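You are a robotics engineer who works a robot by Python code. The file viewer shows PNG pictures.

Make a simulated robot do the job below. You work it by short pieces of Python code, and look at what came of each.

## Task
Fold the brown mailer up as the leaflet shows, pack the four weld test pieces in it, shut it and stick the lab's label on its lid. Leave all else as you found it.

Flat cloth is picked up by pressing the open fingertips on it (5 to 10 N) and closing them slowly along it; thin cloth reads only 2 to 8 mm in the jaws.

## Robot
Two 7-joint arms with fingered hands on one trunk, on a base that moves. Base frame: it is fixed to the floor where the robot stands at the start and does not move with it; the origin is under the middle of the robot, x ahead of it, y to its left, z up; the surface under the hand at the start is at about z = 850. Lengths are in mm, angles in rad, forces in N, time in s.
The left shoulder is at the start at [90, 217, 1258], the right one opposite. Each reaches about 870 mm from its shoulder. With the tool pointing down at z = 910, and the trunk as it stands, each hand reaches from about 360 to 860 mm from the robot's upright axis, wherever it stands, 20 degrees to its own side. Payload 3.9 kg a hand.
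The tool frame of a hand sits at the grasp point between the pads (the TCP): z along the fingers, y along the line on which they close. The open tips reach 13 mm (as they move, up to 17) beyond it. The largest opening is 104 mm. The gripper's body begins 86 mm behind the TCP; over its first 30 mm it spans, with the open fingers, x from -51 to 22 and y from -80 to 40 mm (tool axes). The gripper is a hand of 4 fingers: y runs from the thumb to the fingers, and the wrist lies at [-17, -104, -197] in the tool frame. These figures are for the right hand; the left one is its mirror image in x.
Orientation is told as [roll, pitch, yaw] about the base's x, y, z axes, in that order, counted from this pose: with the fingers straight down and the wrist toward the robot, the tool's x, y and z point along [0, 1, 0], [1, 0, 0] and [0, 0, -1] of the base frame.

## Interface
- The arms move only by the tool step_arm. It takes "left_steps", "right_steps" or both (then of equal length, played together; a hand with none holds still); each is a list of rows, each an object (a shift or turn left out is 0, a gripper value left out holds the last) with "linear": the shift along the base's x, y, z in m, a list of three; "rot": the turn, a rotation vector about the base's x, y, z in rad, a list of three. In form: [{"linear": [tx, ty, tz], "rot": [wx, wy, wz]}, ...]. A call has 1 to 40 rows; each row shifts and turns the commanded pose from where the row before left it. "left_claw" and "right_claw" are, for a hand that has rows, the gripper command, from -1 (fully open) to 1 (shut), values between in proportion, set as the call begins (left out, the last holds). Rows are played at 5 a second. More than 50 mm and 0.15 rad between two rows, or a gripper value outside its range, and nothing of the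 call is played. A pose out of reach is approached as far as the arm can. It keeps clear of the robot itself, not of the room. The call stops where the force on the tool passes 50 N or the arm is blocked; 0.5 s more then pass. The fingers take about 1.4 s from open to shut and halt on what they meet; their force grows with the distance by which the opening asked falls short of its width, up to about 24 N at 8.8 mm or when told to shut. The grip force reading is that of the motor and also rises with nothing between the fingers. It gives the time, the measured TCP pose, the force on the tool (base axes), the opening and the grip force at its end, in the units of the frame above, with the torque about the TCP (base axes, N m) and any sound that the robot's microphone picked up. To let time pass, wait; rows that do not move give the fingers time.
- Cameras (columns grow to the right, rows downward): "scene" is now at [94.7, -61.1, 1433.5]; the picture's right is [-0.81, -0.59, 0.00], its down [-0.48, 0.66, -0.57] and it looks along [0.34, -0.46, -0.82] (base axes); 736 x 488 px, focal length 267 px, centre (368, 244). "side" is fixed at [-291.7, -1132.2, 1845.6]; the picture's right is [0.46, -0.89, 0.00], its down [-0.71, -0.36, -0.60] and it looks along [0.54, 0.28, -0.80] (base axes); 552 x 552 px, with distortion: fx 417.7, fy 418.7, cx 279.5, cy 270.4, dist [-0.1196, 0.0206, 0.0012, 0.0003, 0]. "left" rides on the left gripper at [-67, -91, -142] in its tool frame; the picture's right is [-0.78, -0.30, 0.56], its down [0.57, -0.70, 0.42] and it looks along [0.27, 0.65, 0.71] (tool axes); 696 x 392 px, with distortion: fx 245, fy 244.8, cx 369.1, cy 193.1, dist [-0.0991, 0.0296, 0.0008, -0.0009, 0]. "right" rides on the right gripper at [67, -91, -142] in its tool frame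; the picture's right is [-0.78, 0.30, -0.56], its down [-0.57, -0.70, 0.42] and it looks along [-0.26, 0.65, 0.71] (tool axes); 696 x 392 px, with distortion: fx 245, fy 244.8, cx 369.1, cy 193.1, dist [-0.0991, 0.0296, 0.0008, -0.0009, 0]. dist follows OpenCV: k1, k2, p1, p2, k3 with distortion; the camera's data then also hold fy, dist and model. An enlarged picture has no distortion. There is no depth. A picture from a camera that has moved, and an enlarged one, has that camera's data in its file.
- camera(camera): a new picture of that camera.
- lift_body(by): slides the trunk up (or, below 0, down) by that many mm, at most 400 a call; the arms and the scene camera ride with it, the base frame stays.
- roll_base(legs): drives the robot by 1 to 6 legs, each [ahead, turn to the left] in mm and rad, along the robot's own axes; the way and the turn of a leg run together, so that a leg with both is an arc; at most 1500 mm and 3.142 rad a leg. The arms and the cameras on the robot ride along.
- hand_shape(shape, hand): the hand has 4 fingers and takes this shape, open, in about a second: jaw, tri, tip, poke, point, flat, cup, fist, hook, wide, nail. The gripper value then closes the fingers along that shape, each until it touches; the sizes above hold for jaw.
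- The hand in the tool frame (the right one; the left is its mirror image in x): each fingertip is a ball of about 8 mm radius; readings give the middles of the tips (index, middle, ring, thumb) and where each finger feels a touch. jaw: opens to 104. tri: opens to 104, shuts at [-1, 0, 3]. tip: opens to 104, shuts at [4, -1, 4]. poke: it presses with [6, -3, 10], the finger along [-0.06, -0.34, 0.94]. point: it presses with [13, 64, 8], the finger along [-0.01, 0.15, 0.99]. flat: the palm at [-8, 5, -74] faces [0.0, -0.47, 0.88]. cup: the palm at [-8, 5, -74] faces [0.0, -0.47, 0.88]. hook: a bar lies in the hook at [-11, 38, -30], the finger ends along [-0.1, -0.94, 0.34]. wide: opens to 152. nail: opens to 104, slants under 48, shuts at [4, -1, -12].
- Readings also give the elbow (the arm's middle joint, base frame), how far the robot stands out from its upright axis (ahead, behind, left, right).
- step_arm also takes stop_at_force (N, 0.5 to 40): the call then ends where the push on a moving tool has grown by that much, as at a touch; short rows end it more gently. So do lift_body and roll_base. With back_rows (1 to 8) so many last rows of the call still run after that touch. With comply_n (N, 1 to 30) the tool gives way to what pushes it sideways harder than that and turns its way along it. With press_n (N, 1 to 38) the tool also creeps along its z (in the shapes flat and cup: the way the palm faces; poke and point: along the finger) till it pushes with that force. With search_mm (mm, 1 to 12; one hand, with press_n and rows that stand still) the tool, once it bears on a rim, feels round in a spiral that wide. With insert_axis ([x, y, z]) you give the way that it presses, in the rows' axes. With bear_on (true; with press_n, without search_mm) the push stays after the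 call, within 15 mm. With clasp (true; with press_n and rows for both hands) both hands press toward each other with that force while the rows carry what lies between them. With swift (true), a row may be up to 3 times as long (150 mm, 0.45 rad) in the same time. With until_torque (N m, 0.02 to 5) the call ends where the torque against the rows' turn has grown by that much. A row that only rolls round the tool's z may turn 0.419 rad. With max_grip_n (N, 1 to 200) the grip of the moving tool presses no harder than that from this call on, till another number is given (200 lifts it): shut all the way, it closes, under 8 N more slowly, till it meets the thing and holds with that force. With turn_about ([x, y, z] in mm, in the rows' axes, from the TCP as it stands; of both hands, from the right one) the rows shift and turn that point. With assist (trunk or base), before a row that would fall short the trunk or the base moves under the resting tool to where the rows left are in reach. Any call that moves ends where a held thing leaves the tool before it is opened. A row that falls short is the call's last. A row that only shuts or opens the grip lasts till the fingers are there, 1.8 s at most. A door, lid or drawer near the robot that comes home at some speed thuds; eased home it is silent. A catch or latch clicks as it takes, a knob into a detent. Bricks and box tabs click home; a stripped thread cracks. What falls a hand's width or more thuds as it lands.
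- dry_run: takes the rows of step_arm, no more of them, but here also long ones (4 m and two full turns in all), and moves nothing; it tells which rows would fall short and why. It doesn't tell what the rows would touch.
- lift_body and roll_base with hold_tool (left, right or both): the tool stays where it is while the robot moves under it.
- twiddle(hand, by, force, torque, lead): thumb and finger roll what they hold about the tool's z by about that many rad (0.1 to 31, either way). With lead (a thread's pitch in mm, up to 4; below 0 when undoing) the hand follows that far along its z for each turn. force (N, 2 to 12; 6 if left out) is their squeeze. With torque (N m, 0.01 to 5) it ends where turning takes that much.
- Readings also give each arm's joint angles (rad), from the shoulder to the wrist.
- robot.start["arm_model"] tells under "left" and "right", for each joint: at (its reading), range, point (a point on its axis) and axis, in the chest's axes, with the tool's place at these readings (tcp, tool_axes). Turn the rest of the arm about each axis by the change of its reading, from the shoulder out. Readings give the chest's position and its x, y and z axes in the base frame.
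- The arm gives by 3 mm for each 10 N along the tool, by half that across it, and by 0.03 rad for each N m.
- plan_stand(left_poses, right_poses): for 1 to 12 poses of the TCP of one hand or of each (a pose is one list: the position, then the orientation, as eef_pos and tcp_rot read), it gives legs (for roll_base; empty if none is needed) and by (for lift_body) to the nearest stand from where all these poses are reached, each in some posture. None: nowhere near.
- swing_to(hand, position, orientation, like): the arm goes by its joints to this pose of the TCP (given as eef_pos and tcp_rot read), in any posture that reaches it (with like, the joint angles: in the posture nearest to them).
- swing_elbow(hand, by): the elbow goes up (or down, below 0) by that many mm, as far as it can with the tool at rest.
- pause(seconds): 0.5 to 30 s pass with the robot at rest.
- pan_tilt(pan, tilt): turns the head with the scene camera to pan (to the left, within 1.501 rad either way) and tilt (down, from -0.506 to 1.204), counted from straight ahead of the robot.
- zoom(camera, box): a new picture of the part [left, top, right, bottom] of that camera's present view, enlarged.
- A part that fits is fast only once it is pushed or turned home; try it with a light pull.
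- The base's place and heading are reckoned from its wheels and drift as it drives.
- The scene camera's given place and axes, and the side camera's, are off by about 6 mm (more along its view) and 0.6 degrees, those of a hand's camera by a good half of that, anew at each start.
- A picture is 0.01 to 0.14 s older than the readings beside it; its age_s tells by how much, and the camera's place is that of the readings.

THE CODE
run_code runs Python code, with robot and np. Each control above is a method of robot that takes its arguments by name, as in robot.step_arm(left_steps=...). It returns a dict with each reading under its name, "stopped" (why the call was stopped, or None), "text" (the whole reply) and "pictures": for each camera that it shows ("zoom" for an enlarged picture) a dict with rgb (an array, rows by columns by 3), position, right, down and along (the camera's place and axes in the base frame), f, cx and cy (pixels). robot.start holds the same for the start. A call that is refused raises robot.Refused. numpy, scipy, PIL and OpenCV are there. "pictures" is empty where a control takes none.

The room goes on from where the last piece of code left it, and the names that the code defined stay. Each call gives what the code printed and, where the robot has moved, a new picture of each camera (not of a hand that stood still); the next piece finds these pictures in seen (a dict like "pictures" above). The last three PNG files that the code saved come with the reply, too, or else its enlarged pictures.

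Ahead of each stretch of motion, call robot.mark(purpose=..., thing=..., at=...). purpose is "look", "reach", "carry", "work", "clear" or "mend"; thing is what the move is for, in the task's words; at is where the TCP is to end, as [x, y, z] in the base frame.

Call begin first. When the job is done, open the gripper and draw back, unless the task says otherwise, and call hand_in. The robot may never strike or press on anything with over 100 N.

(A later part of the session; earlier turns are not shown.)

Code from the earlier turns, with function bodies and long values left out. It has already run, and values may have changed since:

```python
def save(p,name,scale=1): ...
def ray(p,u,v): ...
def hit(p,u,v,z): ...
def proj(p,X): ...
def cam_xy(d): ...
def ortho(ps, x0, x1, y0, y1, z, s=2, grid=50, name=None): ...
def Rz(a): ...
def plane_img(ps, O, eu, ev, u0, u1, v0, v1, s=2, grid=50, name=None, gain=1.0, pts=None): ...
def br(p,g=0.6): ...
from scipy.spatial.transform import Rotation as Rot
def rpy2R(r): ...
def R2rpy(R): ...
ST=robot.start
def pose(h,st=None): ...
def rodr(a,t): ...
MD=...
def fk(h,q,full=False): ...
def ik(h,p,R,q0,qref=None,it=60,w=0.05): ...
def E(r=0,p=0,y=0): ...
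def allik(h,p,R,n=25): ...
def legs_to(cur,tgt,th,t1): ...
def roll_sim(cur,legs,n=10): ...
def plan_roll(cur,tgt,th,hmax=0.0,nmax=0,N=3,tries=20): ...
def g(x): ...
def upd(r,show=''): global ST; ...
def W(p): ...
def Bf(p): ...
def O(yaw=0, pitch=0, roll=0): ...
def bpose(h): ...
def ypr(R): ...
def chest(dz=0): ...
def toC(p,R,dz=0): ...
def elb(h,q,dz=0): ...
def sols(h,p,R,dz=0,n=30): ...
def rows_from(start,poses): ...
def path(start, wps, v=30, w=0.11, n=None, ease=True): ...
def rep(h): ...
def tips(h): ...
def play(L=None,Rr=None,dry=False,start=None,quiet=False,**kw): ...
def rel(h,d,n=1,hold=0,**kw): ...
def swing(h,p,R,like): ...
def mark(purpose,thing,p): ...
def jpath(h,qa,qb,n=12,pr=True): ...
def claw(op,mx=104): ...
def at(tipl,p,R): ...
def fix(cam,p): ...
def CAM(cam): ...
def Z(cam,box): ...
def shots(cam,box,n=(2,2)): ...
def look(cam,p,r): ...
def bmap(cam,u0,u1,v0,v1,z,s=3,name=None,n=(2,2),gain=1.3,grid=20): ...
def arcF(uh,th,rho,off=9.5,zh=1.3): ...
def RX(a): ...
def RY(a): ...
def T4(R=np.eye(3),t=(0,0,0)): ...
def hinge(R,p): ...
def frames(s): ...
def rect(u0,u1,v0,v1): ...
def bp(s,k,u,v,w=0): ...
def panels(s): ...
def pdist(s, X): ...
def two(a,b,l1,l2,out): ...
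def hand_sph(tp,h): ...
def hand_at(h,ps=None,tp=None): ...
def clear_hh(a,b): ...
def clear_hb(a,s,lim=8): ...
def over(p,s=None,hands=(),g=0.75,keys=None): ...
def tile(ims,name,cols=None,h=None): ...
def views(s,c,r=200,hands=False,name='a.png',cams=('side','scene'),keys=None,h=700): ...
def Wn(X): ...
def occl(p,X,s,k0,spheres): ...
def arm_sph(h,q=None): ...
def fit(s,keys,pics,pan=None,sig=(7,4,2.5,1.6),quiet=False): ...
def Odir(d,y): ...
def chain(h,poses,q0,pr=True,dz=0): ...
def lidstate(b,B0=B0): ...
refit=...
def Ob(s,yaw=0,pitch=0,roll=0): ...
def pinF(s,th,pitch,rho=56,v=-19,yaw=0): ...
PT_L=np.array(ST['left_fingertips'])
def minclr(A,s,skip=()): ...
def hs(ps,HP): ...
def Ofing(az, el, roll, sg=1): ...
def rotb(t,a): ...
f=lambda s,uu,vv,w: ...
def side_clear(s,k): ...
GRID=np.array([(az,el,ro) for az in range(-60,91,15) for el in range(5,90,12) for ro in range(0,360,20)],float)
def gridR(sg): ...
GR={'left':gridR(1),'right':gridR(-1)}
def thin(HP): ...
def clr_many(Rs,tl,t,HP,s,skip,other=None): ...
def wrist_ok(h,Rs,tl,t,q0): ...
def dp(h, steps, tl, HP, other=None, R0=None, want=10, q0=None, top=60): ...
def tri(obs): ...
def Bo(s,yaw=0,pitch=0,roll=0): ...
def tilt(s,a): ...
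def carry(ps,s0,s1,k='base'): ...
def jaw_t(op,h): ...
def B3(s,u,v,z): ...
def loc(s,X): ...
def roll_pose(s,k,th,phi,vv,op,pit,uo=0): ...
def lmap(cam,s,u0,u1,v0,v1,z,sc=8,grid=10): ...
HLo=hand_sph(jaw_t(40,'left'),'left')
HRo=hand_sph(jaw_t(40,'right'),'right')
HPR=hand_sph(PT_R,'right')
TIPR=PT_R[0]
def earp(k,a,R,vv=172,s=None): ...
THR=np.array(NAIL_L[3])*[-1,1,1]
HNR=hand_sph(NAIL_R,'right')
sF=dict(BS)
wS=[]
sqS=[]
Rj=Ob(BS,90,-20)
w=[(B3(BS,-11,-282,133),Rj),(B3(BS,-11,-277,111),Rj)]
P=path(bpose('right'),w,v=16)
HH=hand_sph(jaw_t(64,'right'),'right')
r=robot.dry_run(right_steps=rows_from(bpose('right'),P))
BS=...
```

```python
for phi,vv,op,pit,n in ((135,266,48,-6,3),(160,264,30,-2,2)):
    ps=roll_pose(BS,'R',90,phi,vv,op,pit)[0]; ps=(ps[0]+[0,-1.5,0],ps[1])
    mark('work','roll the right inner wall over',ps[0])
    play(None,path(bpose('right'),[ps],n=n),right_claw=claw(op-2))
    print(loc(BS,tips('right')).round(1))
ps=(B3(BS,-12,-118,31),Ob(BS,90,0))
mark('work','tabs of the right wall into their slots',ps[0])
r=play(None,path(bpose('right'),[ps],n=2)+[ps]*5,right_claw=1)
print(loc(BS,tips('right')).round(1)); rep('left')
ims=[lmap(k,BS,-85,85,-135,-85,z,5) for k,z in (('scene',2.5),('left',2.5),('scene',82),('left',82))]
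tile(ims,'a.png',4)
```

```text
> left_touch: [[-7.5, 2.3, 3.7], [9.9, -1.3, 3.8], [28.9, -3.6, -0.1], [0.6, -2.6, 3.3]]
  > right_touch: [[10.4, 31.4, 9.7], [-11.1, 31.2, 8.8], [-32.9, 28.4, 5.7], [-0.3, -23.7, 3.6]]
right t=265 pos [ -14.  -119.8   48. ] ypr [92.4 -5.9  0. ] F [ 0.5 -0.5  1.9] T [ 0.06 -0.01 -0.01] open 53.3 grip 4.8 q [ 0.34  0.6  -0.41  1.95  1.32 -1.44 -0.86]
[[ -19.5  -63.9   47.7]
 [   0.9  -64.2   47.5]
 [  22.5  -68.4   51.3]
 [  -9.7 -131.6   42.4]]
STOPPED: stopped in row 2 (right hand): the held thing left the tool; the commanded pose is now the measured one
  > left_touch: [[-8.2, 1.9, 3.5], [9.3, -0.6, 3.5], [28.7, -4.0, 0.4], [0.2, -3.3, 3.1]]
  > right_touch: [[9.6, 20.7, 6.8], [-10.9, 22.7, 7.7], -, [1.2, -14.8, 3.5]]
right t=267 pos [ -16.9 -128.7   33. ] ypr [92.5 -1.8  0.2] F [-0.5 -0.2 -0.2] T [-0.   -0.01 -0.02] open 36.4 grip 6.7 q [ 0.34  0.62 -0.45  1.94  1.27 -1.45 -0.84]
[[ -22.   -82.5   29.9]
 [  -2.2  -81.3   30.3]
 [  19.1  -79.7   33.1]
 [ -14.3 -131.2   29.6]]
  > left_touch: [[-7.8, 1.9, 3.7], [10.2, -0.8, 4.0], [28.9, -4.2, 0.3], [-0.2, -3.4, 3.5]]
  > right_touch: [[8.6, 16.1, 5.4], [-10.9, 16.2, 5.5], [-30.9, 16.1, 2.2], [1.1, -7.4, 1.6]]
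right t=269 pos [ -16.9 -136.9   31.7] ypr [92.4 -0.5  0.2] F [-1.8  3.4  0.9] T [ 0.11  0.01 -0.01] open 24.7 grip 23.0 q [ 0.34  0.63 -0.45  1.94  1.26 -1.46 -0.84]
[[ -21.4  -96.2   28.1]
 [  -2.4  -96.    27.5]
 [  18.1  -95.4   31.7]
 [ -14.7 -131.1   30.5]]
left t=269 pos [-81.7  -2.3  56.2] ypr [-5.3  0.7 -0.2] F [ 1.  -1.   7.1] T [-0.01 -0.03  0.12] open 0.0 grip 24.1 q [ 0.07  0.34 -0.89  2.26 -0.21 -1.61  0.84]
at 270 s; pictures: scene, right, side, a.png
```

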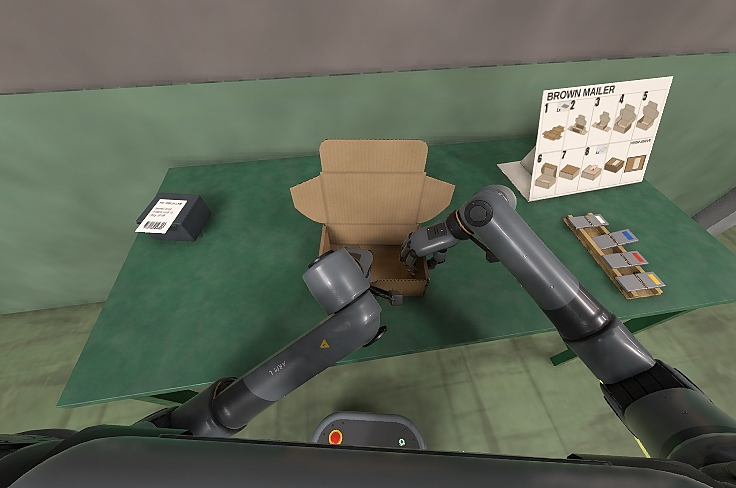

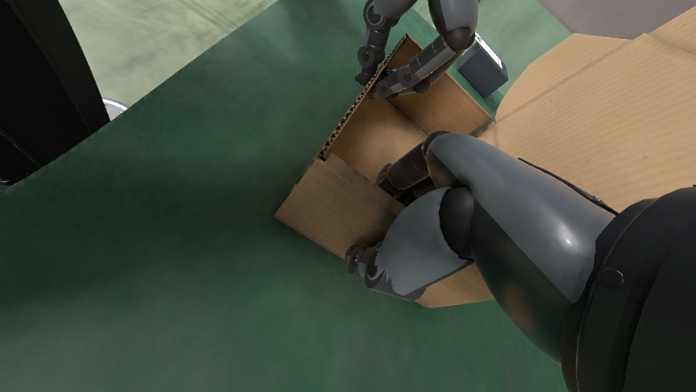

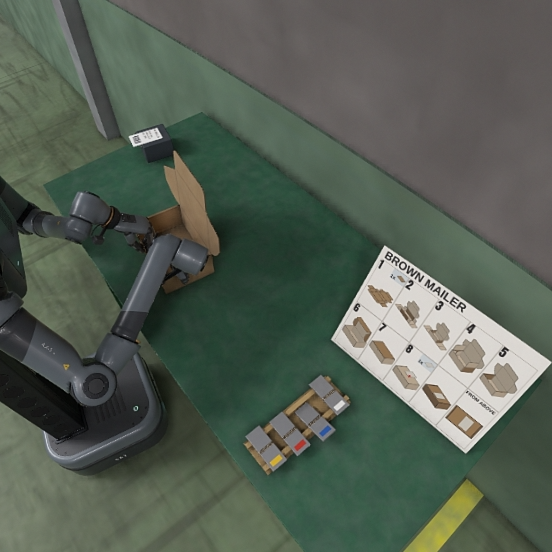

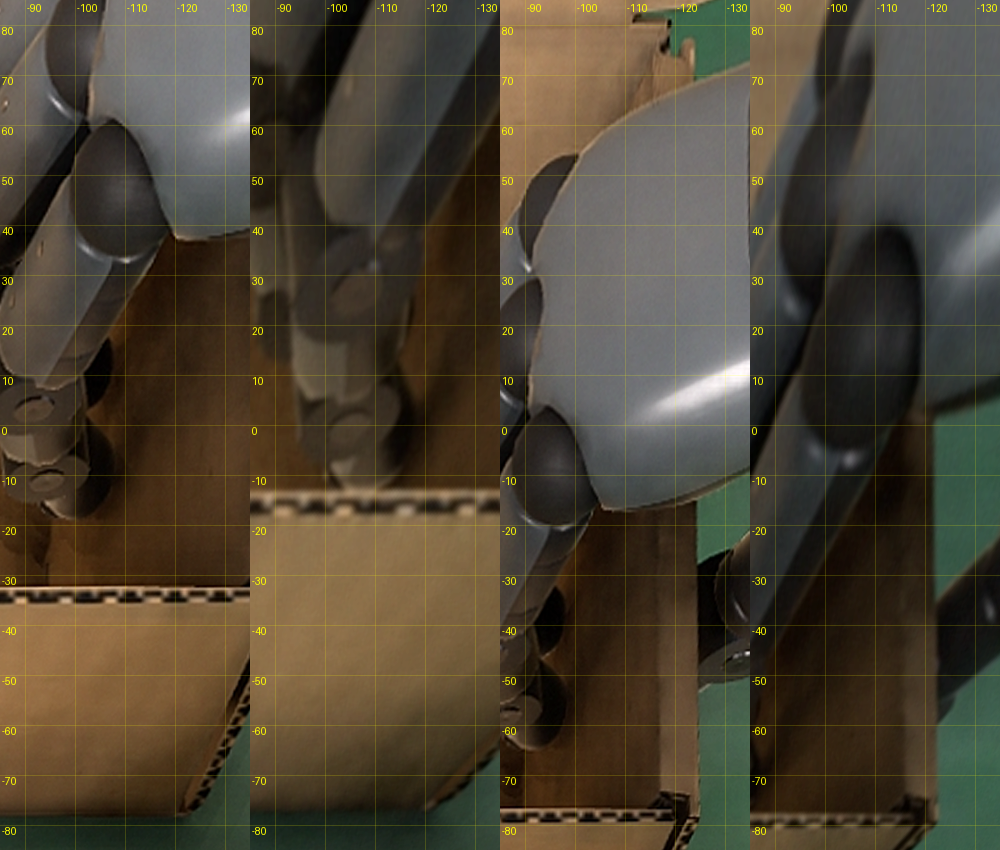

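```python
r=upd(robot.pause(seconds=1.0)); rep('right'); rep('left'); print(loc(BS,tips('right')).round(1))
s=dict(BS,sideR=88,inR=167)
HH=hand_sph(ST['right_fingertips'],'right')
for z in (31,24,18,14):
  for pit in (0,-8,8):
    ps=(B3(BS,-12,-116,z),Ob(BS,90,pit)); print(z,pit,[x for x in clear_hb(hs(ps,HH),s,6) if 'tip' not in x and x[0]!='e'])
tile([br(look(k,B3(BS,0,-110,40),90),.6) for k in ('scene','left')],'a.png',2,h=560)
```

```text
> left_touch: [[-7.6, 2.6, 3.6], [9.9, -1.3, 4.3], [29.5, -4.3, -1.0], [1.3, -1.9, 3.5]]
  > right_touch: [[8.0, 7.2, 2.4], [-11.1, 7.0, 3.4], [-31.1, 7.9, -0.7], [-0.3, -2.0, 1.3]]
right t=272 pos [ -14.8 -141.6   30.3] ypr [92.4 -0.1  0.1] F [-0.5 -5.3 -0.7] T [-0.03  0.02  0.02] open 13.0 grip 24.1 q [ 0.34  0.64 -0.45  1.94  1.26 -1.46 -0.84]
left t=272 pos [-81.5  -1.9  56. ] ypr [-5.2  0.9 -0.1] F [1.9 2.7 8.6] T [-0.02 -0.    0.11] open 0.0 grip 24.2 q [ 0.06  0.35 -0.89  2.26 -0.21 -1.61  0.84]
[[ -19.5 -110.1   27.2]
 [  -0.2 -109.5   27.1]
 [  19.6 -107.5   31.6]
 [ -11.7 -129.8   29.5]]
31 0 ['sideR-th -2', 'inR-idx -2', 'inR-mid -1', 'inR-ring 2']
31 -8 ['sideR-th -1', 'inR-idx -2', 'inR-mid -1', 'inR-ring 1']
31 8 ['sideR-th -3', 'sideR-thenar 4', 'spR-th 4', 'spR-thenar 4', 'inR-idx -3', 'inR-mid -2', 'inR-ring 2']
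24 0 ['sideR-th -1', 'inR-idx -4', 'inR-mid -3', 'inR-ring 0']
24 -8 ['sideR-th -1', 'inR-idx -4', 'inR-mid -3', 'inR-ring -0']
24 8 ['sideR-th -2', 'sideR-thenar 1', 'spR-th 3', 'spR-thenar 1', 'inR-idx -4', 'inR-mid -4', 'inR-ring 0', 'inR-thenar 5']
18 0 ['sideR-th -1', 'sideR-thenar 5', 'spR-thenar 5', 'inR-idx -6', 'inR-mid -5', 'inR-ring -2']
18 -8 ['sideR-th -0', 'inR-idx -6', 'inR-mid -5', 'inR-ring -2']
18 8 ['sideR-th -2', 'sideR-thenar -2', 'spR-th 4', 'spR-thenar -2', 'inR-idx -6', 'inR-mid -5', 'inR-ring -2', 'inR-thenar 3']
14 0 ['sideR-th -1', 'sideR-thenar 3', 'spR-thenar 3', 'inR-idx -7', 'inR-mid -6', 'inR-ring -3']
14 -8 ['sideR-th -0', 'spR-palm 5', 'inR-idx -7', 'inR-mid -6', 'inR-palm 5', 'inR-ring -3']
14 8 ['base-idx 4', 'base-mid 4', 'sideR-th -2', 'sideR-thenar -4', 'spR-th 6', 'spR-thenar -4', 'inR-idx -7', 'inR-mid -6', 'inR-ring -3', 'inR-thenar 0']
at 272 s; pictures: scene, right, side, a.png
```

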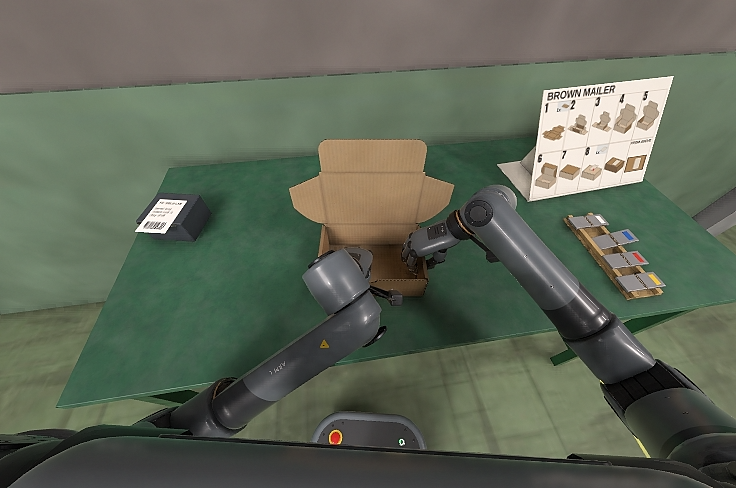

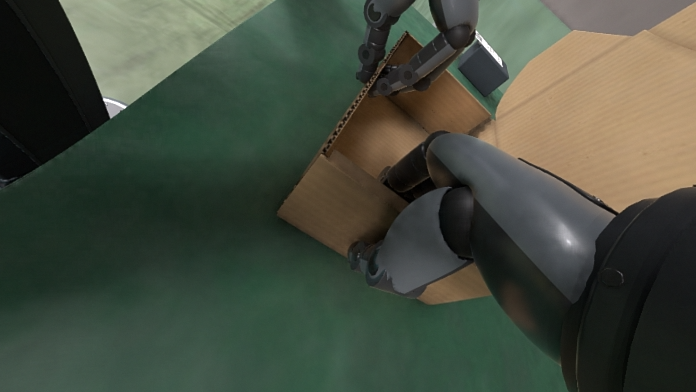

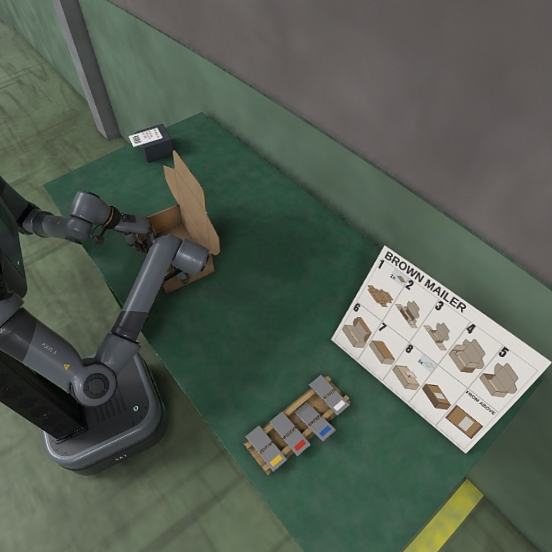

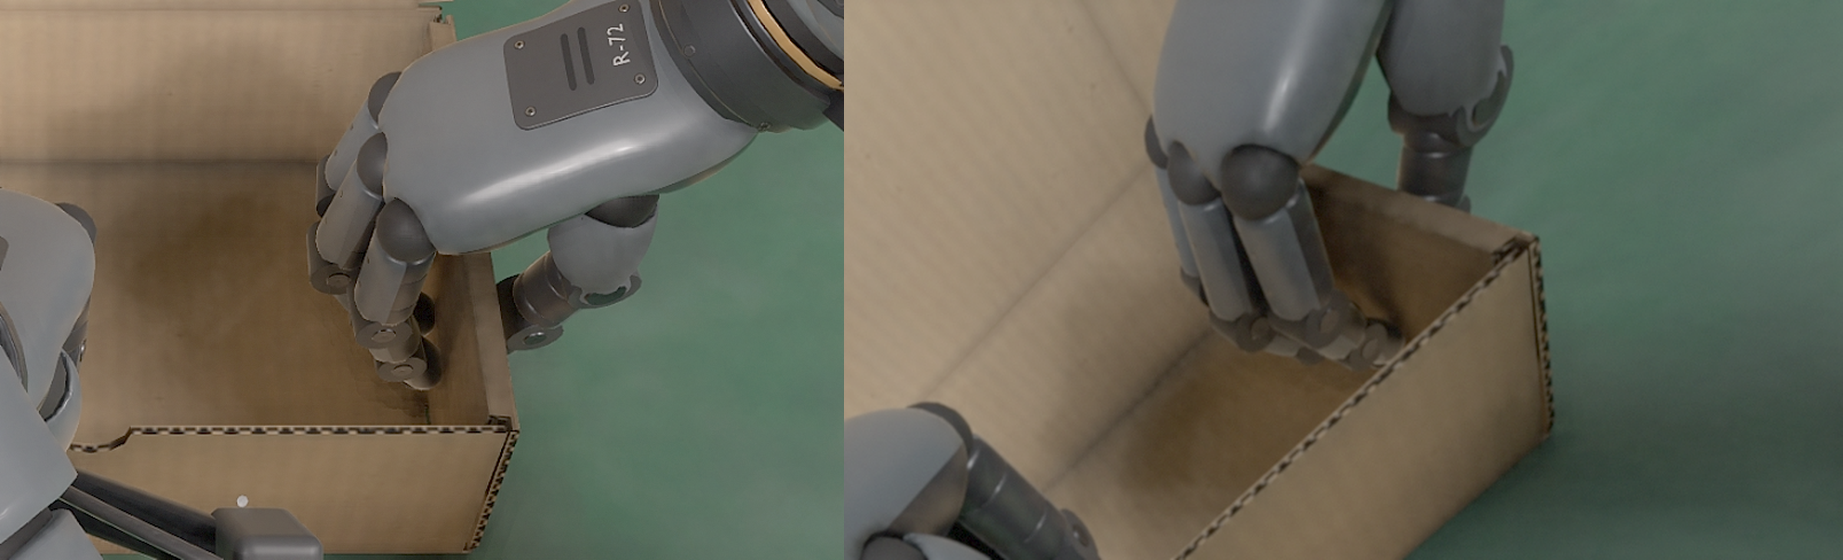

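```python
BS=dict(BS,sideR=90,inR=180,efR=90,ebR=90)
refit(['u','v','yaw','back','front','dustL','dustR'],c=[0,-20,110],r=300,show=False)
p1=look('side',[80,-640,25],170); p2=look('scene',[80,-640,25],150)
tile([p1,p2],'a.png',2,h=740)
ims=[bmap(k,-90,250,-740,-540,30,s=4,gain=1.2) for k in ('side','scene')]
tile(ims,'b.png',2)
```

```text
{'u': -6.2, 'v': -18.1, 'yaw': 3.2, 'back': 86.4, 'front': 87.3, 'dustL': 12.5, 'dustR': 2.7} n 934 med 0.7
at 272 s; pictures: a.png, b.png
```

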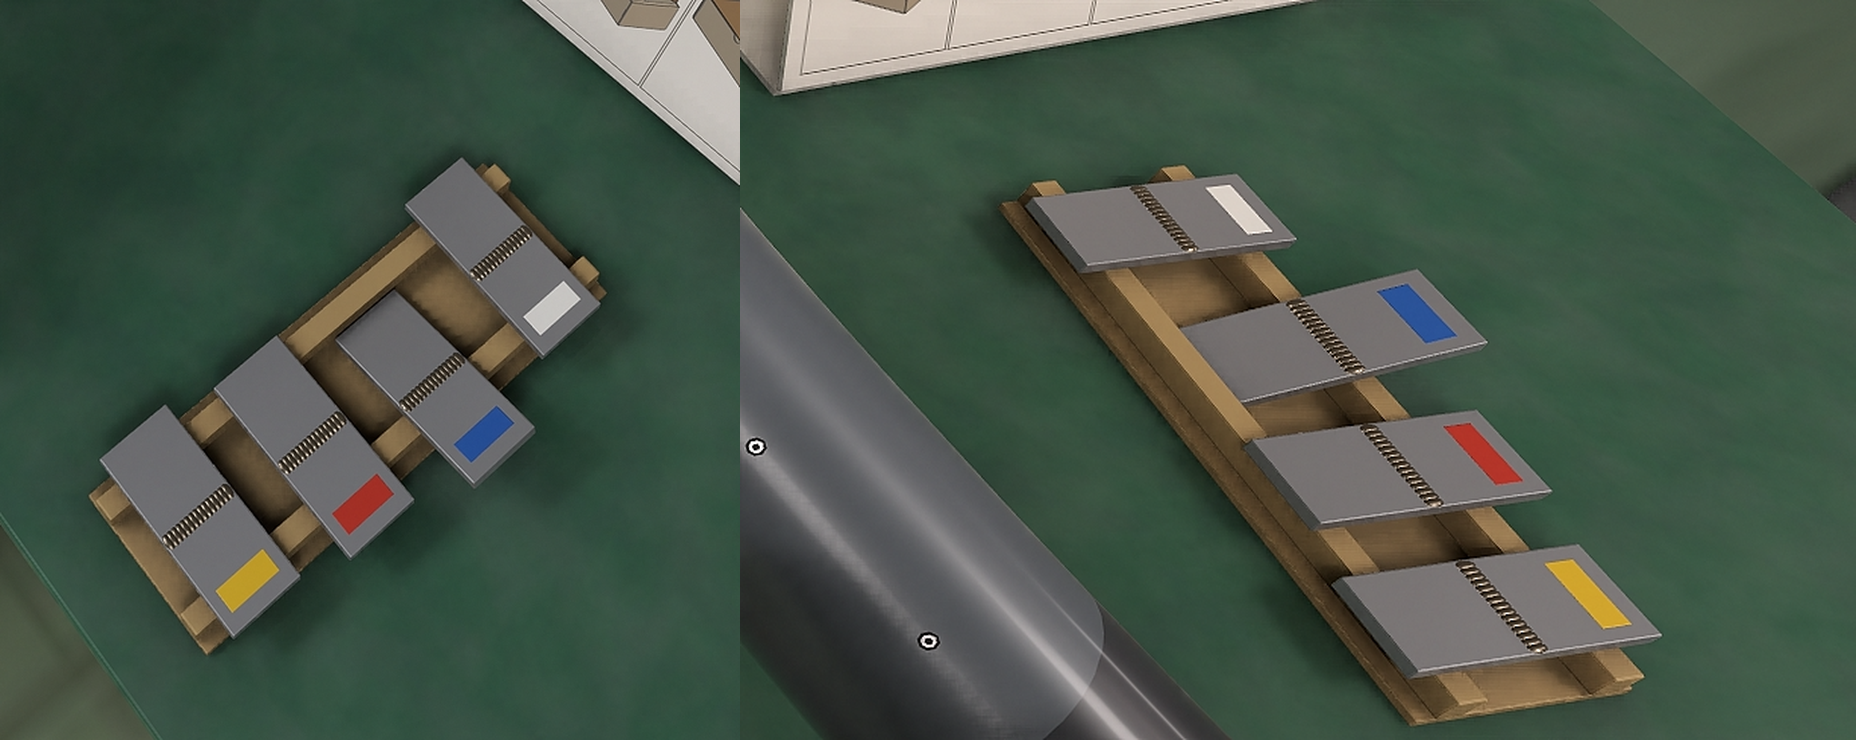

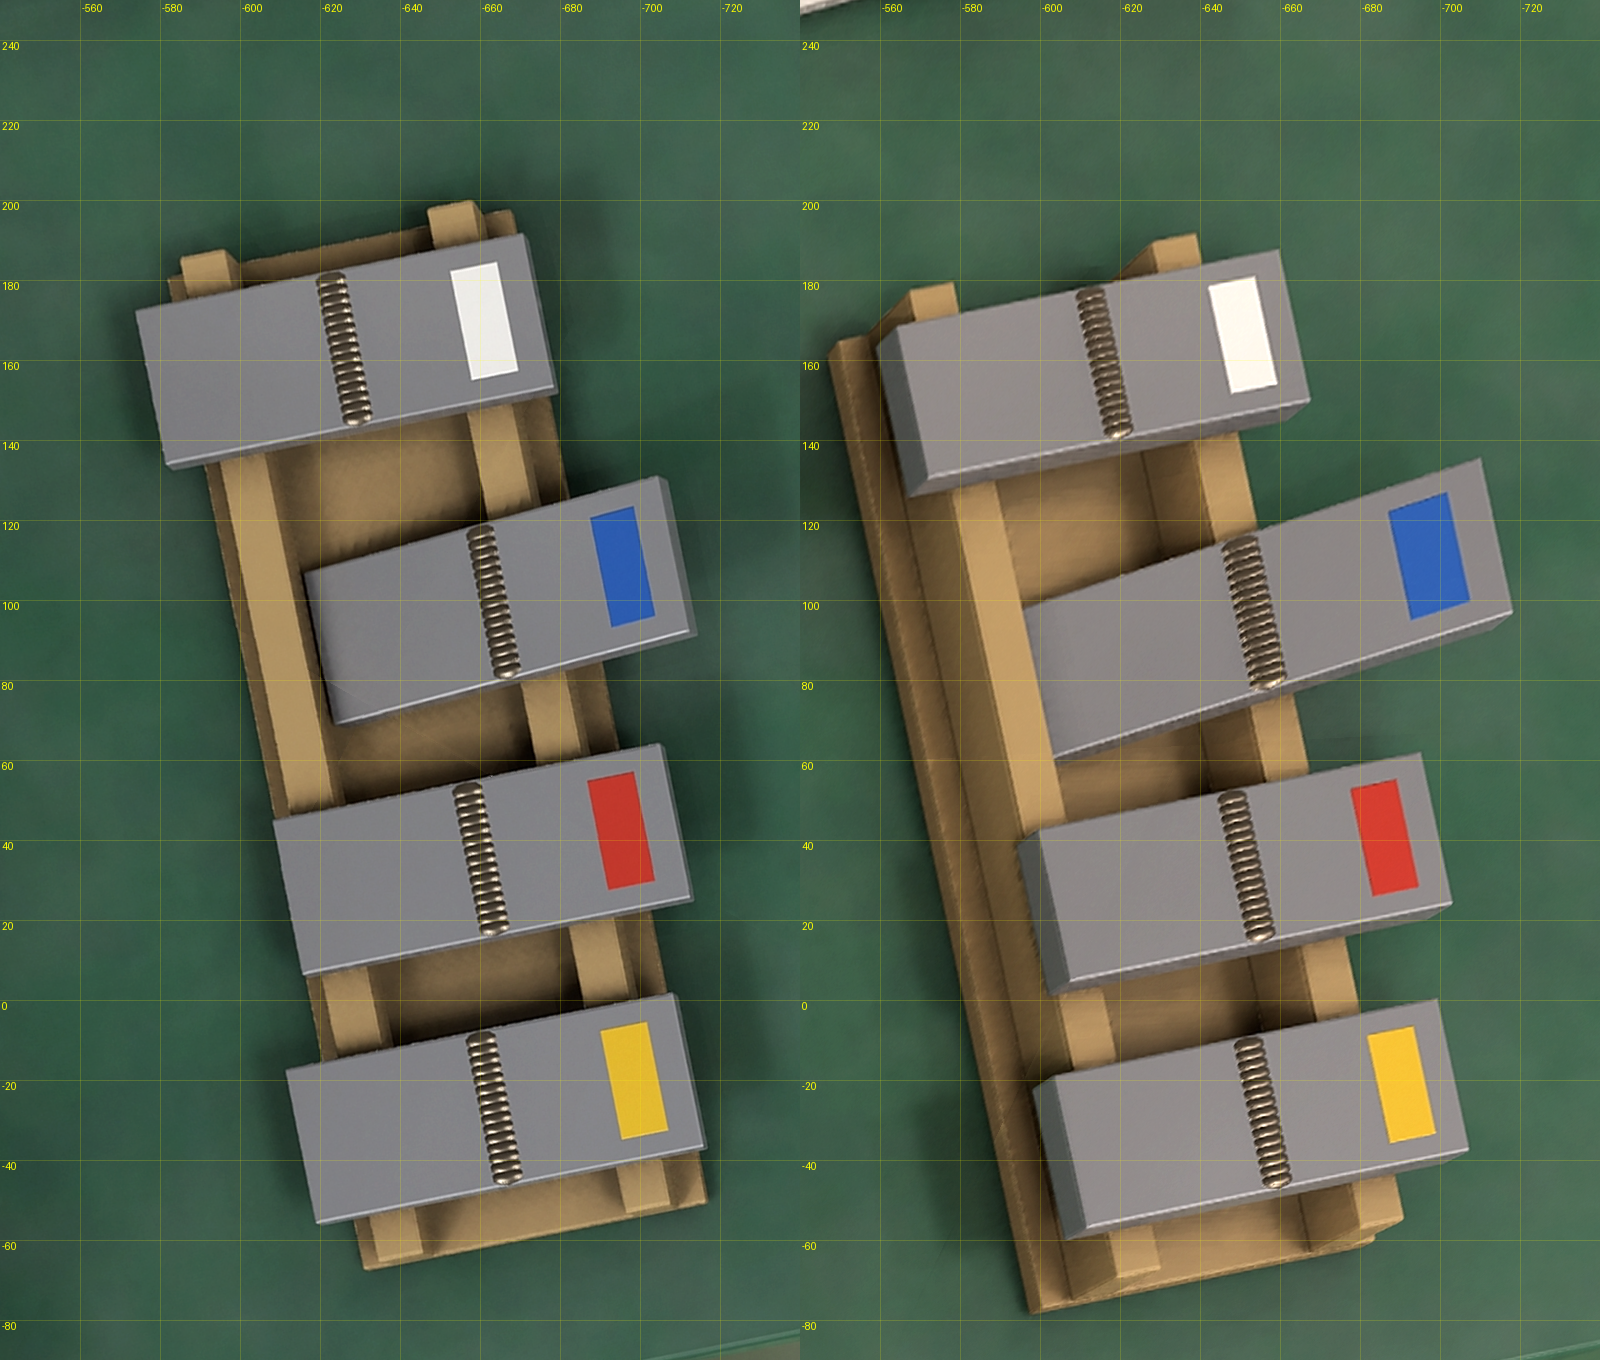

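```python
cs,cc=CAM('side'),CAM('scene')
def tri2(a,b,z=30):
    A=Bf(cs['position']);B=Bf(cc['position']); da=np.array([a[0],a[1],z])-A; db=np.array([b[0],b[1],z])-B
    t=np.linalg.lstsq(np.c_[da,-db],B-A,rcond=None)[0]; P=A+t[0]*da; Q=B+t[1]*db; return (P+Q)/2,np.linalg.norm(P-Q)
uv=lambda x,y,x0:(250-y/4,-540-(x-x0)/4)
COR={'white':[((136,311),(897,326)),((523,234),(1279,250)),((553,386),(1309,400)),((167,464),(928,479))],
'blue':[((305,573),None),((659,476),(1480,459)),((690,630),(1512,612)),((335,722),None)],
'red':[((274,821),(1038,829)),((660,744),(1420,753)),((690,897),(1451,903)),((304,974),(1070,981))],
'yellow':[((287,1070),(1055,1076)),((673,993),(1437,999)),((703,1146),(1468,1150)),((317,1222),(1086,1228))]}
PC={}
for k,cn in COR.items():
    X=[]
    for a,b in cn:
        if b: P,e=tri2(uv(*a,0),uv(*b,800)); X.append(P); print(k,P.round(1),round(e,1))
    PC[k]=np.array(X)
print('blue bead',tri2(uv(494,601,0),uv(1254,613,800)),'white bead',tri2(uv(344,348,0),uv(1104,363,800)))
print('rail',[tri2(uv(*a,0),uv(*b,800))[0].round(1) for a,b in (((181,257),(910,289)),((225,250),(953,282)),((427,209),(1152,242)),((472,201),(1196,234)),((423,1253),(1160,1268)),((669,1204),(1403,1218)))])
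print(Bf(cs['position']).round(),Bf(cc['position']).round())
q0=np.array([0.6,0.9,0.5,0.8,1.5,-1.7,0.0])
for du in (0,30,45,60):
    for ro in (0,4):
        ps=(np.array([157.-du,-624,25]),O(11.3,0,-ro)); 
        q,ep,er=ik('right',*toC(*ps),q0,qref=q0); print(du,ro,q.round(2),round(ep,1),round(er,3),[x.round() for x in elb('right',q)])
```

```text
white [ 174.9 -571.3   22.7] 1.1
white [ 194.6 -668.7   22.1] 1.3
white [ 156.4 -676.2   22.2] 1.5
white [ 136.3 -579.2   22.6] 0.9
blue [ 130.7 -705.1   34. ] 1.6
blue [  92.5 -712.9   34.2] 1.9
red [  46.6 -606.2   23.5] 1.7
red [  66.1 -703.3   23.1] 1.8
red [  27.7 -710.9   23.4] 2.2
red [   8.  -614.    23.9] 1.6
yellow [ -16.2 -609.8   24.3] 1.5
yellow [   3.3 -706.8   23.9] 1.8
yellow [ -35.1 -714.3   24.1] 2.1
yellow [ -54.6 -617.5   24.4] 1.3
blue bead (array([ 101.95142886, -661.55254382,   22.86680827]), np.float64(1.3334713535235154)) white bead (array([ 165.58745672, -623.76318975,   22.65866226]), np.float64(1.0298417206248383))
rail [array([ 190.5, -580.7,   16.4]), array([ 192.3, -591.8,   16.3]), array([ 202.8, -643. ,   16.1]), array([ 204.9, -654.4,   16. ]), array([ -61.8, -642.6,   18.5]), array([ -49.2, -704.7,   18.4])]
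[-114. -886.  996.] [-366.  -30.  586.]
0 0 [ 0.81  0.83 -0.03  0.49  1.11 -1.04 -0.82] 0.0 0.0 [array([-207., -439.,  290.]), array([  58., -661.,  222.])]
0 4 [ 0.67  0.82  0.    0.72  1.02 -1.02 -0.71] 0.0 0.0 [array([-230., -445.,  262.]), array([  55., -648.,  222.])]
30 0 [ 0.55  0.84  0.09  0.86  1.06 -1.11 -0.67] 0.0 0.0 [array([-259., -458.,  246.]), array([  28., -661.,  222.])]
30 4 [ 0.48  0.83  0.08  0.97  1.   -1.07 -0.62] 0.0 0.0 [array([-272., -460.,  235.]), array([  25., -648.,  222.])]
45 0 [ 0.46  0.84  0.13  0.97  1.06 -1.13 -0.64] 0.0 0.0 [array([-279., -464.,  235.]), array([  13., -661.,  222.])]
45 4 [ 0.41  0.83  0.12  1.07  1.   -1.09 -0.6 ] 0.0 0.0 [array([-291., -464.,  226.]), array([  10., -648.,  222.])]
60 0 [ 0.38  0.84  0.16  1.07  1.06 -1.14 -0.62] 0.0 0.0 [array([-297., -468.,  226.]), array([  -2., -661.,  222.])]
60 4 [ 0.34  0.83  0.15  1.15  1.   -1.1  -0.58] 0.0 0.0 [array([-308., -468.,  218.]), array([  -5., -648.,  222.])]
at 272 s; pictures: none, as the robot has not moved
```

```python
PCS={k:(PC[k].mean(0)) for k in ('yellow','red','white')}
for k in PCS: PCS[k][2]=24; print(k,PCS[k].round(1))
def tri_t(op):
    t=jaw_t(op,'right').copy(); t[2]=[-29.7,-7.5,-53]; return t
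HT=hand_sph(tri_t(52),'right')
for pit in (-12,-6,0,6,12):
    ok=[(u,minclr(hs((B3(BS,u,-52,13.5),Ob(BS,0,pit)),HT),BS,skip=[('base','idx'),('base','mid'),('base','th'),('table','idx'),('table','mid'),('table','th')])) for u in range(-36,40,4)]
    print(pit,[(u,c[0]) for u,c in ok if c[0]>2])
for u,v,pit in ((-20,-52,8),(-20,52,8),(28,-52,-8),(28,52,-8)):
    ps=(B3(BS,u,v,13.5),Ob(BS,0,pit)); print(u,v,clear_hb(hs(ps,HT),BS,8)); chain('right',[ps,(ps[0]+[0,0,90],ps[1])],[0.1,0.3,-0.9,2.2,-0.2,-1.7,1.0])
pr,Rr_=bpose('right')
tw=(np.array([165.,-624,25]),O(11.3,0,0))
P=path((pr,Rr_),[(pr+[0,0,80],Rr_),(np.array([-10.,-400,110]),O(50)),(np.array([-25.,-660,70]),O(11.3)),(tw[0]+[0,0,50],tw[1]),tw],v=45,w=0.14)
r=robot.dry_run(right_steps=rows_from((pr,Rr_),P)); print(len(P),r['text'].split('\n')[0])
```

```text
yellow [ -25.6 -662.1   24. ]
red [  37.1 -658.6   24. ]
white [ 165.5 -623.9   24. ]
-12 [(-8, 5.8), (-4, 9.8), (0, 13.8), (4, 17.0), (8, 17.0), (12, 14.5), (16, 10.5), (20, 6.5), (24, 2.6)]
-6 [(-12, 5.5), (-8, 9.5), (-4, 13.5), (0, 16.5), (4, 16.5), (8, 14.6), (12, 10.6), (16, 6.6), (20, 2.6)]
0 [(-16, 3.7), (-12, 7.7), (-8, 11.7), (-4, 15.5), (0, 15.5), (4, 14.0), (8, 10.0), (12, 6.0), (16, 2.1)]
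6 [(-20, 2.5), (-16, 6.5), (-12, 10.5), (-8, 14.2), (-4, 14.2), (0, 14.0), (4, 10.0), (8, 6.0)]
12 [(-20, 5.7), (-16, 9.7), (-12, 12.8), (-8, 12.8), (-4, 12.8), (0, 10.6), (4, 6.6), (8, 2.6)]
-20 -52 ['base-idx 2', 'base-idxtip -5', 'base-mid 1', 'base-midtip -6', 'base-thtip 6', 'front-th 4', 'table-idx 4', 'table-idxtip -3', 'table-mid 4', 'table-midtip -3']
   [ 0.22  0.3  -0.79  2.   -0.01 -1.58  0.85] err 0 0.00 margin 0.43 elbow [-337. -321.  115.] wrist [-98. -92. 223.]
   [ 0.33  0.25 -0.71  2.13  0.06 -1.84  0.8 ] err 0 0.00 margin 0.17 elbow [-301. -303.  124.] wrist [-98. -92. 313.]
-20 52 ['base-idx 2', 'base-idxtip -5', 'base-mid 1', 'base-midtip -6', 'base-thtip 6', 'front-th 4', 'table-idx 4', 'table-idxtip -3', 'table-mid 4', 'table-midtip -3']
   [ 0.34  0.07 -0.93  1.78 -0.11 -1.62  0.97] err 0 0.00 margin 0.39 elbow [-308. -249.  118.] wrist [-104.   12.  223.]
   [ 0.44 -0.   -0.84  1.9  -0.08 -1.85  0.9 ] err 0 0.00 margin 0.16 elbow [-283. -224.  131.] wrist [-104.   12.  313.]
28 -52 ['base-idxtip 4', 'base-midtip 4', 'base-th 3', 'base-thtip -4', 'back-idx -1', 'back-idxtip 6', 'back-mid -4', 'back-midtip 6', 'lid-mid 6', 'table-idxtip 7', 'table-midtip 6', 'table-th 5', 'table-thtip -1']
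   [ 0.21  0.36 -0.85  1.93 -0.23 -1.29  0.96] err 0 0.00 margin 0.59 elbow [-340. -336.  118.] wrist [-105.  -93.  194.]
   [ 0.3   0.32 -0.77  2.09 -0.15 -1.53  0.85] err 0 0.00 margin 0.42 elbow [-311. -322.  124.] wrist [-105.  -93.  284.]
28 52 ['base-idxtip 4', 'base-midtip 4', 'base-th 3', 'base-thtip -4', 'back-idx -1', 'back-idxtip 6', 'back-mid -4', 'back-midtip 6', 'lid-mid 6', 'table-idxtip 7', 'table-midtip 6', 'table-th 5', 'table-thtip -1']
   [ 0.35  0.13 -0.99  1.71 -0.32 -1.37  1.08] err 0 0.00 margin 0.53 elbow [-306. -265.  119.] wrist [-111.   11.  194.]
   [ 0.42  0.07 -0.9   1.85 -0.27 -1.59  0.95] err 0 0.00 margin 0.42 elbow [-285. -244.  128.] wrist [-111.   11.  284.]
22 every row is in reach
at 272 s; pictures: scene, side
```

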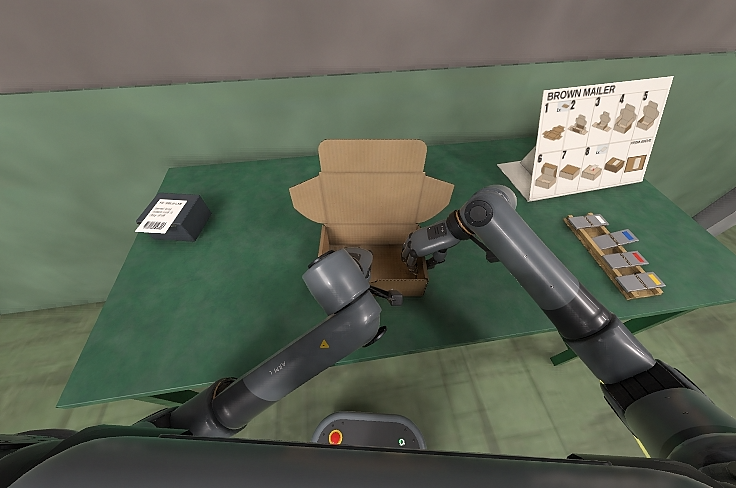

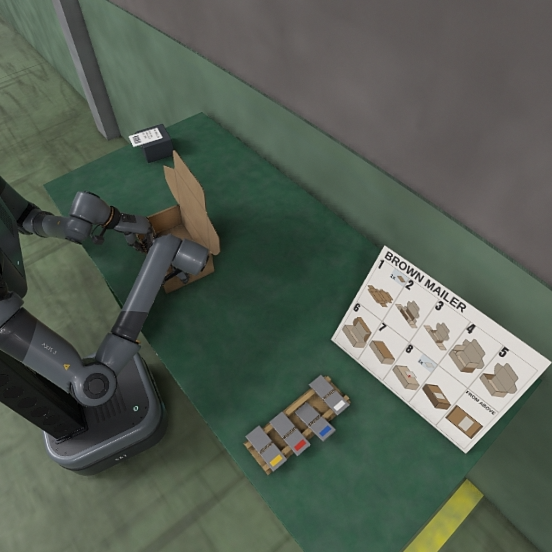

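```python
print(GRID[:3],len(GRID))
HPL=hand_sph(PT_L,'left'); TIPL=np.array(PT_L[0])
def dust_steps(s,k):
    sg=1 if k=='L' else -1; o='R' if k=='L' else 'L'; out=[]
    for a,sl,d,lid in ((-12,55,47,0),(10,55,47,0),(50,65,48,3),(92,95,50,3),(92,95,50,28)):
        ss=dict(s,**{'dust'+k:a,'lid':lid}); 
        if lid>5: ss['dust'+o]=92
        t=bp(ss,'dust'+k,154.5+sl,sg*(110+d),-9.3); ss['dust'+k]=max(a,0 if k=='R' else 10)
        out.append((t,ss,[('dust'+k,'idx')]))
    return out
sB=dict(BS,back=88)
stL=dust_steps(sB,'L'); stL[0]=(bp(dict(sB,dustL=-2),'dustL',209.5,157,-9.3),)+stL[0][1:]
wL=dp('left',stL,TIPL,HPL,q0=np.array([0.3,0.6,-0.1,1.6,1.3,-1.6,0.3]))
stR=dust_steps(sB,'R')
wR=dp('right',stR,TIPR,HPR,q0=np.array([0.3,0.6,-0.1,1.6,1.3,-1.6,0.3]))
```

```text
[[-60.   5.   0.]
 [-60.   5.  20.]
 [-60.   5.  40.]] 1584
   [ 77. 143. 134.] [-60.  89. 140.] clear 23 ik 1.3
   [ 67. 144. 134.] [-60.  89. 140.] clear 15 ik 1.4
   [ 33. 132. 144.] [-60.  89. 140.] clear 31 ik 1.5
   [ 14. 101. 173.] [-60.  89. 140.] clear 18 ik 1.7
   [-20.  99. 143.] [-60.  89. 140.] clear 18 ik 1.2
   [ 102. -166.  134.] [-45.  29. 140.] clear 24 ik 52.2
   [  85. -171.  134.] [-45.  29. 140.] clear 23 ik 52.2
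   [  49. -163.  144.] [-45.  29. 140.] clear 36 ik 52.2
   [  28. -134.  173.] [-45.  29. 140.] clear 32 ik 2.1
   [  -7. -136.  143.] [-45.  29. 140.] clear 30 ik 2.1
at 272 s; pictures: none, as the robot has not moved
```

```python
print(MD['right']['rng'].round(2).tolist())
def csearch(h,steps,tl,HP,other=None,dz=0,q0=None,minc=10,top=8,Rref=None,nmax=150):
    Y=Rz(np.radians(steps[0][1]['yaw'])); RS=Y@GR[h]; HPt=thin(HP)
    cl=np.array([clr_many(RS,tl,t,HPt,s,sk,other) for t,s,sk in steps]).min(0); idx=np.where(cl>=minc)[0]
    if Rref is not None: 
        an=(Rot.from_matrix(RS[idx])*Rot.from_matrix(Rref).inv()).magnitude(); idx=idx[np.argsort(an)][:nmax]
    out=[]
    for i in idx[:nmax]:
        q=np.array(q0,float); mg=9; ok=True; el=999
        for t,s,sk in (steps[0],steps[len(steps)//2],steps[-1]):
            q,ep,er=ik(h,*toC(t-RS[i]@tl,RS[i],dz),q,qref=np.array(q0),it=26)
            if ep>2 or er>0.02: ok=False;break
            mg=min(mg,np.minimum(q-MD[h]['rng'][:,0],MD[h]['rng'][:,1]-q).min()); el=min(el,elb(h,q,dz)[0][2])
        if ok: out.append((round(min(mg,0.4)+0.005*min(cl[i],25),2),tuple(GRID[i]),round(cl[i]),round(mg,2),round(el),ypr(RS[i]).round().tolist(),q.round(2).tolist(),i))
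    out.sort(reverse=True); print(len(idx),len(out))
    for o in out[:top]: print('  ',[float(x) for x in o[1]],*o[2:-1])
    return out
qe=np.array([0.3,0.6,-0.1,1.6,1.3,-1.6,0.0])
for dz in (0,100):
    oL=csearch('left',stL,TIPL,HPL,dz=dz,q0=qe,Rref=O(-45,0,-20))
    oR=csearch('right',stR,TIPR,HPR,dz=dz,q0=qe,Rref=O(45,0,20))
```

```text
[[-1.15, 2.97], [-0.4, 2.57], [-2.57, 2.57], [0.03, 2.51], [-2.86, 2.86], [-2.01, 2.01], [-3.0, 3.0]]
150 93
   [0.0, 41.0, 160.0] 16 0.4 108 [-58.0, -45.0, -22.0] [-0.02, 0.26, 0.29, 1.89, 1.73, -1.55, -0.94]
   [0.0, 53.0, 160.0] 13 0.45 119 [-62.0, -34.0, -14.0] [-0.02, 0.37, 0.23, 2.01, 1.61, -1.52, -0.84]
   [0.0, 29.0, 140.0] 12 0.52 101 [-27.0, -42.0, -49.0] [-0.19, 0.13, 0.3, 1.99, 1.72, -1.4, -0.69]
   [-15.0, 17.0, 120.0] 12 0.47 102 [-21.0, -29.0, -71.0] [-0.15, 0.17, 0.29, 1.9, 1.81, -1.48, -0.36]
   [-15.0, 53.0, 140.0] 11 0.41 125 [-55.0, -28.0, -26.0] [0.0, 0.42, 0.2, 2.01, 1.61, -1.55, -0.61]
   [0.0, 29.0, 160.0] 19 0.34 102 [-50.0, -55.0, -32.0] [-0.01, 0.15, 0.35, 1.75, 1.84, -1.6, -1.03]
   [-15.0, 41.0, 140.0] 14 0.36 114 [-50.0, -35.0, -36.0] [0.0, 0.32, 0.26, 1.89, 1.72, -1.58, -0.67]
   [-30.0, 17.0, 100.0] 10 0.36 115 [-30.0, -10.0, -73.0] [-0.07, 0.34, 0.24, 1.91, 1.8, -1.57, 0.02]
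122 41
   [0.0, 41.0, 160.0] 11 0.38 112 [64.0, -45.0, 22.0] [0.09, 0.27, 0.21, 1.79, 1.73, -1.57, -0.95]
   [0.0, 29.0, 160.0] 14 0.32 106 [56.0, -55.0, 32.0] [0.1, 0.16, 0.28, 1.66, 1.83, -1.63, -1.04]
   [-15.0, 29.0, 140.0] 12 0.28 112 [48.0, -42.0, 49.0] [0.12, 0.24, 0.23, 1.66, 1.82, -1.65, -0.72]
   [0.0, 65.0, 180.0] 11 0.26 153 [93.0, -25.0, -0.0] [0.31, 0.48, 0.04, 1.8, 1.62, -1.71, -1.06]
   [0.0, 53.0, 180.0] 14 0.23 138 [93.0, -37.0, 0.0] [0.28, 0.38, 0.13, 1.69, 1.71, -1.73, -1.17]
   [-15.0, 65.0, 160.0] 10 0.24 155 [86.0, -23.0, 9.0] [0.32, 0.49, 0.03, 1.79, 1.62, -1.72, -0.91]
   [-15.0, 53.0, 160.0] 13 0.19 143 [84.0, -34.0, 14.0] [0.3, 0.4, 0.11, 1.66, 1.71, -1.76, -0.98]
   [0.0, 41.0, 180.0] 18 0.16 129 [93.0, -49.0, 0.0] [0.28, 0.28, 0.21, 1.56, 1.79, -1.77, -1.27]
150 63
   [0.0, 41.0, 160.0] 16 0.4 207 [-58.0, -45.0, -22.0] [-0.01, 0.24, 0.24, 1.6, 1.7, -1.55, -1.22]
   [15.0, 77.0, 200.0] 12 0.4 253 [-92.0, -12.0, 4.0] [0.17, 0.59, -0.09, 1.84, 1.44, -1.55, -1.21]
   [15.0, 65.0, 200.0] 15 0.39 236 [-94.0, -23.0, 9.0] [0.12, 0.48, 0.03, 1.75, 1.54, -1.56, -1.4]
   [0.0, 77.0, 180.0] 11 0.41 251 [-87.0, -13.0, -0.0] [0.15, 0.58, -0.08, 1.84, 1.44, -1.55, -1.11]
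   [0.0, 53.0, 160.0] 13 0.49 214 [-62.0, -34.0, -14.0] [-0.05, 0.34, 0.15, 1.78, 1.59, -1.46, -1.1]
   [0.0, 29.0, 140.0] 12 0.51 199 [-27.0, -42.0, -49.0] [-0.15, 0.11, 0.29, 1.67, 1.73, -1.44, -0.97]
   [-15.0, 17.0, 120.0] 12 0.41 200 [-21.0, -29.0, -71.0] [-0.09, 0.15, 0.28, 1.57, 1.8, -1.53, -0.64]
   [-15.0, 77.0, 160.0] 10 0.42 251 [-81.0, -12.0, -4.0] [0.14, 0.58, -0.08, 1.86, 1.43, -1.54, -1.0]
122 17
   [0.0, 41.0, 160.0] 11 0.37 211 [64.0, -45.0, 22.0] [0.1, 0.24, 0.17, 1.5, 1.7, -1.58, -1.24]
   [0.0, 65.0, 180.0] 11 0.34 241 [93.0, -25.0, -0.0] [0.26, 0.45, -0.05, 1.61, 1.55, -1.62, -1.3]
   [-15.0, 65.0, 160.0] 10 0.33 243 [86.0, -23.0, 9.0] [0.27, 0.45, -0.06, 1.6, 1.54, -1.63, -1.15]
   [45.0, 89.0, 240.0] 10 0.27 283 [108.0, -0.0, -1.0] [0.48, 0.58, -0.33, 1.68, 1.38, -1.71, -1.23]
   [-15.0, 89.0, 180.0] 11 0.26 283 [108.0, -1.0, 0.0] [0.48, 0.57, -0.33, 1.66, 1.38, -1.72, -1.23]
   [15.0, 77.0, 220.0] 17 0.21 277 [119.0, -10.0, -8.0] [0.49, 0.51, -0.25, 1.53, 1.48, -1.76, -1.53]
   [-45.0, 77.0, 140.0] 12 0.24 270 [98.0, -10.0, 8.0] [0.43, 0.52, -0.22, 1.57, 1.46, -1.73, -1.12]
   [60.0, 89.0, 260.0] 12 0.23 288 [113.0, -0.0, -1.0] [0.52, 0.56, -0.35, 1.63, 1.39, -1.75, -1.3]
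at 272 s; pictures: none, as the robot has not moved
```

```python
YR=11.3
RdL=Rz(np.radians(BS['yaw']))@Ofing(0,41,160,1); RdR=Rz(np.radians(BS['yaw']))@Ofing(0,41,160,-1)
parkL=at(TIPL,[80,215,150],RdL)
pl,Rl=bpose('left'); pr,Rr_=bpose('right')
Lp=[(pl,Rl)]*2+path((pl,Rl),[(pl+[0,2,46],Rl),(np.array([-60.,110,125]),O(-22,-12,-4)),(np.array([0.,215,120]),O(-45,-32,-14)),parkL],n=19)
hovY=(PCS['yellow']+[0,0,50],O(YR))
Rp=[(pr,Rr_)]*2+path((pr,Rr_),[(pr+[0,0,40],Rr_),(pr+[-2,-12,76],Rr_),(np.array([-20.,-400,112]),O(52)),hovY],n=19)
print([minclr(hs(p,HLo),BS)[0] for p in Lp],[minclr(hs(p,HRo),BS)[0] for p in Rp])
r=robot.dry_run(left_steps=rows_from((pl,Rl),Lp),right_steps=rows_from((pr,Rr_),Rp)); print(r['text'].split('\n')[0])
print(max(np.linalg.norm(x['linear']) for x in rows_from((pr,Rr_),Rp)),max(np.linalg.norm(x['rot']) for x in rows_from((pr,Rr_),Rp)+rows_from((pl,Rl),Lp)))
```

```text
[14.3, 14.3, 13.4, 16.1, 22.2, 24.9, 26.4, 27.5, 28.8, 38.7, 43.7, 37.2, 33.3, 34.8, 35.1, 39.1, 42.2, 47.0, 53.6, 61.2, 68.7] [9.9, 9.9, 9.9, 9.7, 12.7, 13.5, 23.5, 48.7, 58.8, 90.0, 99, 99, 99, 97.3, 93.6, 88.8, 83.3, 77.6, 71.9, 66.7, 62.0]
left hand would fall short: row 10 (row 10: the arm would meet the robot's body; short by 13.0 mm and 0.052 rad; another posture of the arm reaches the last pose; with assist the robot looks for a place from which the rows are in reach)
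0.04367902085890205 0.10634911615127492
at 272 s; pictures: scene, side
```

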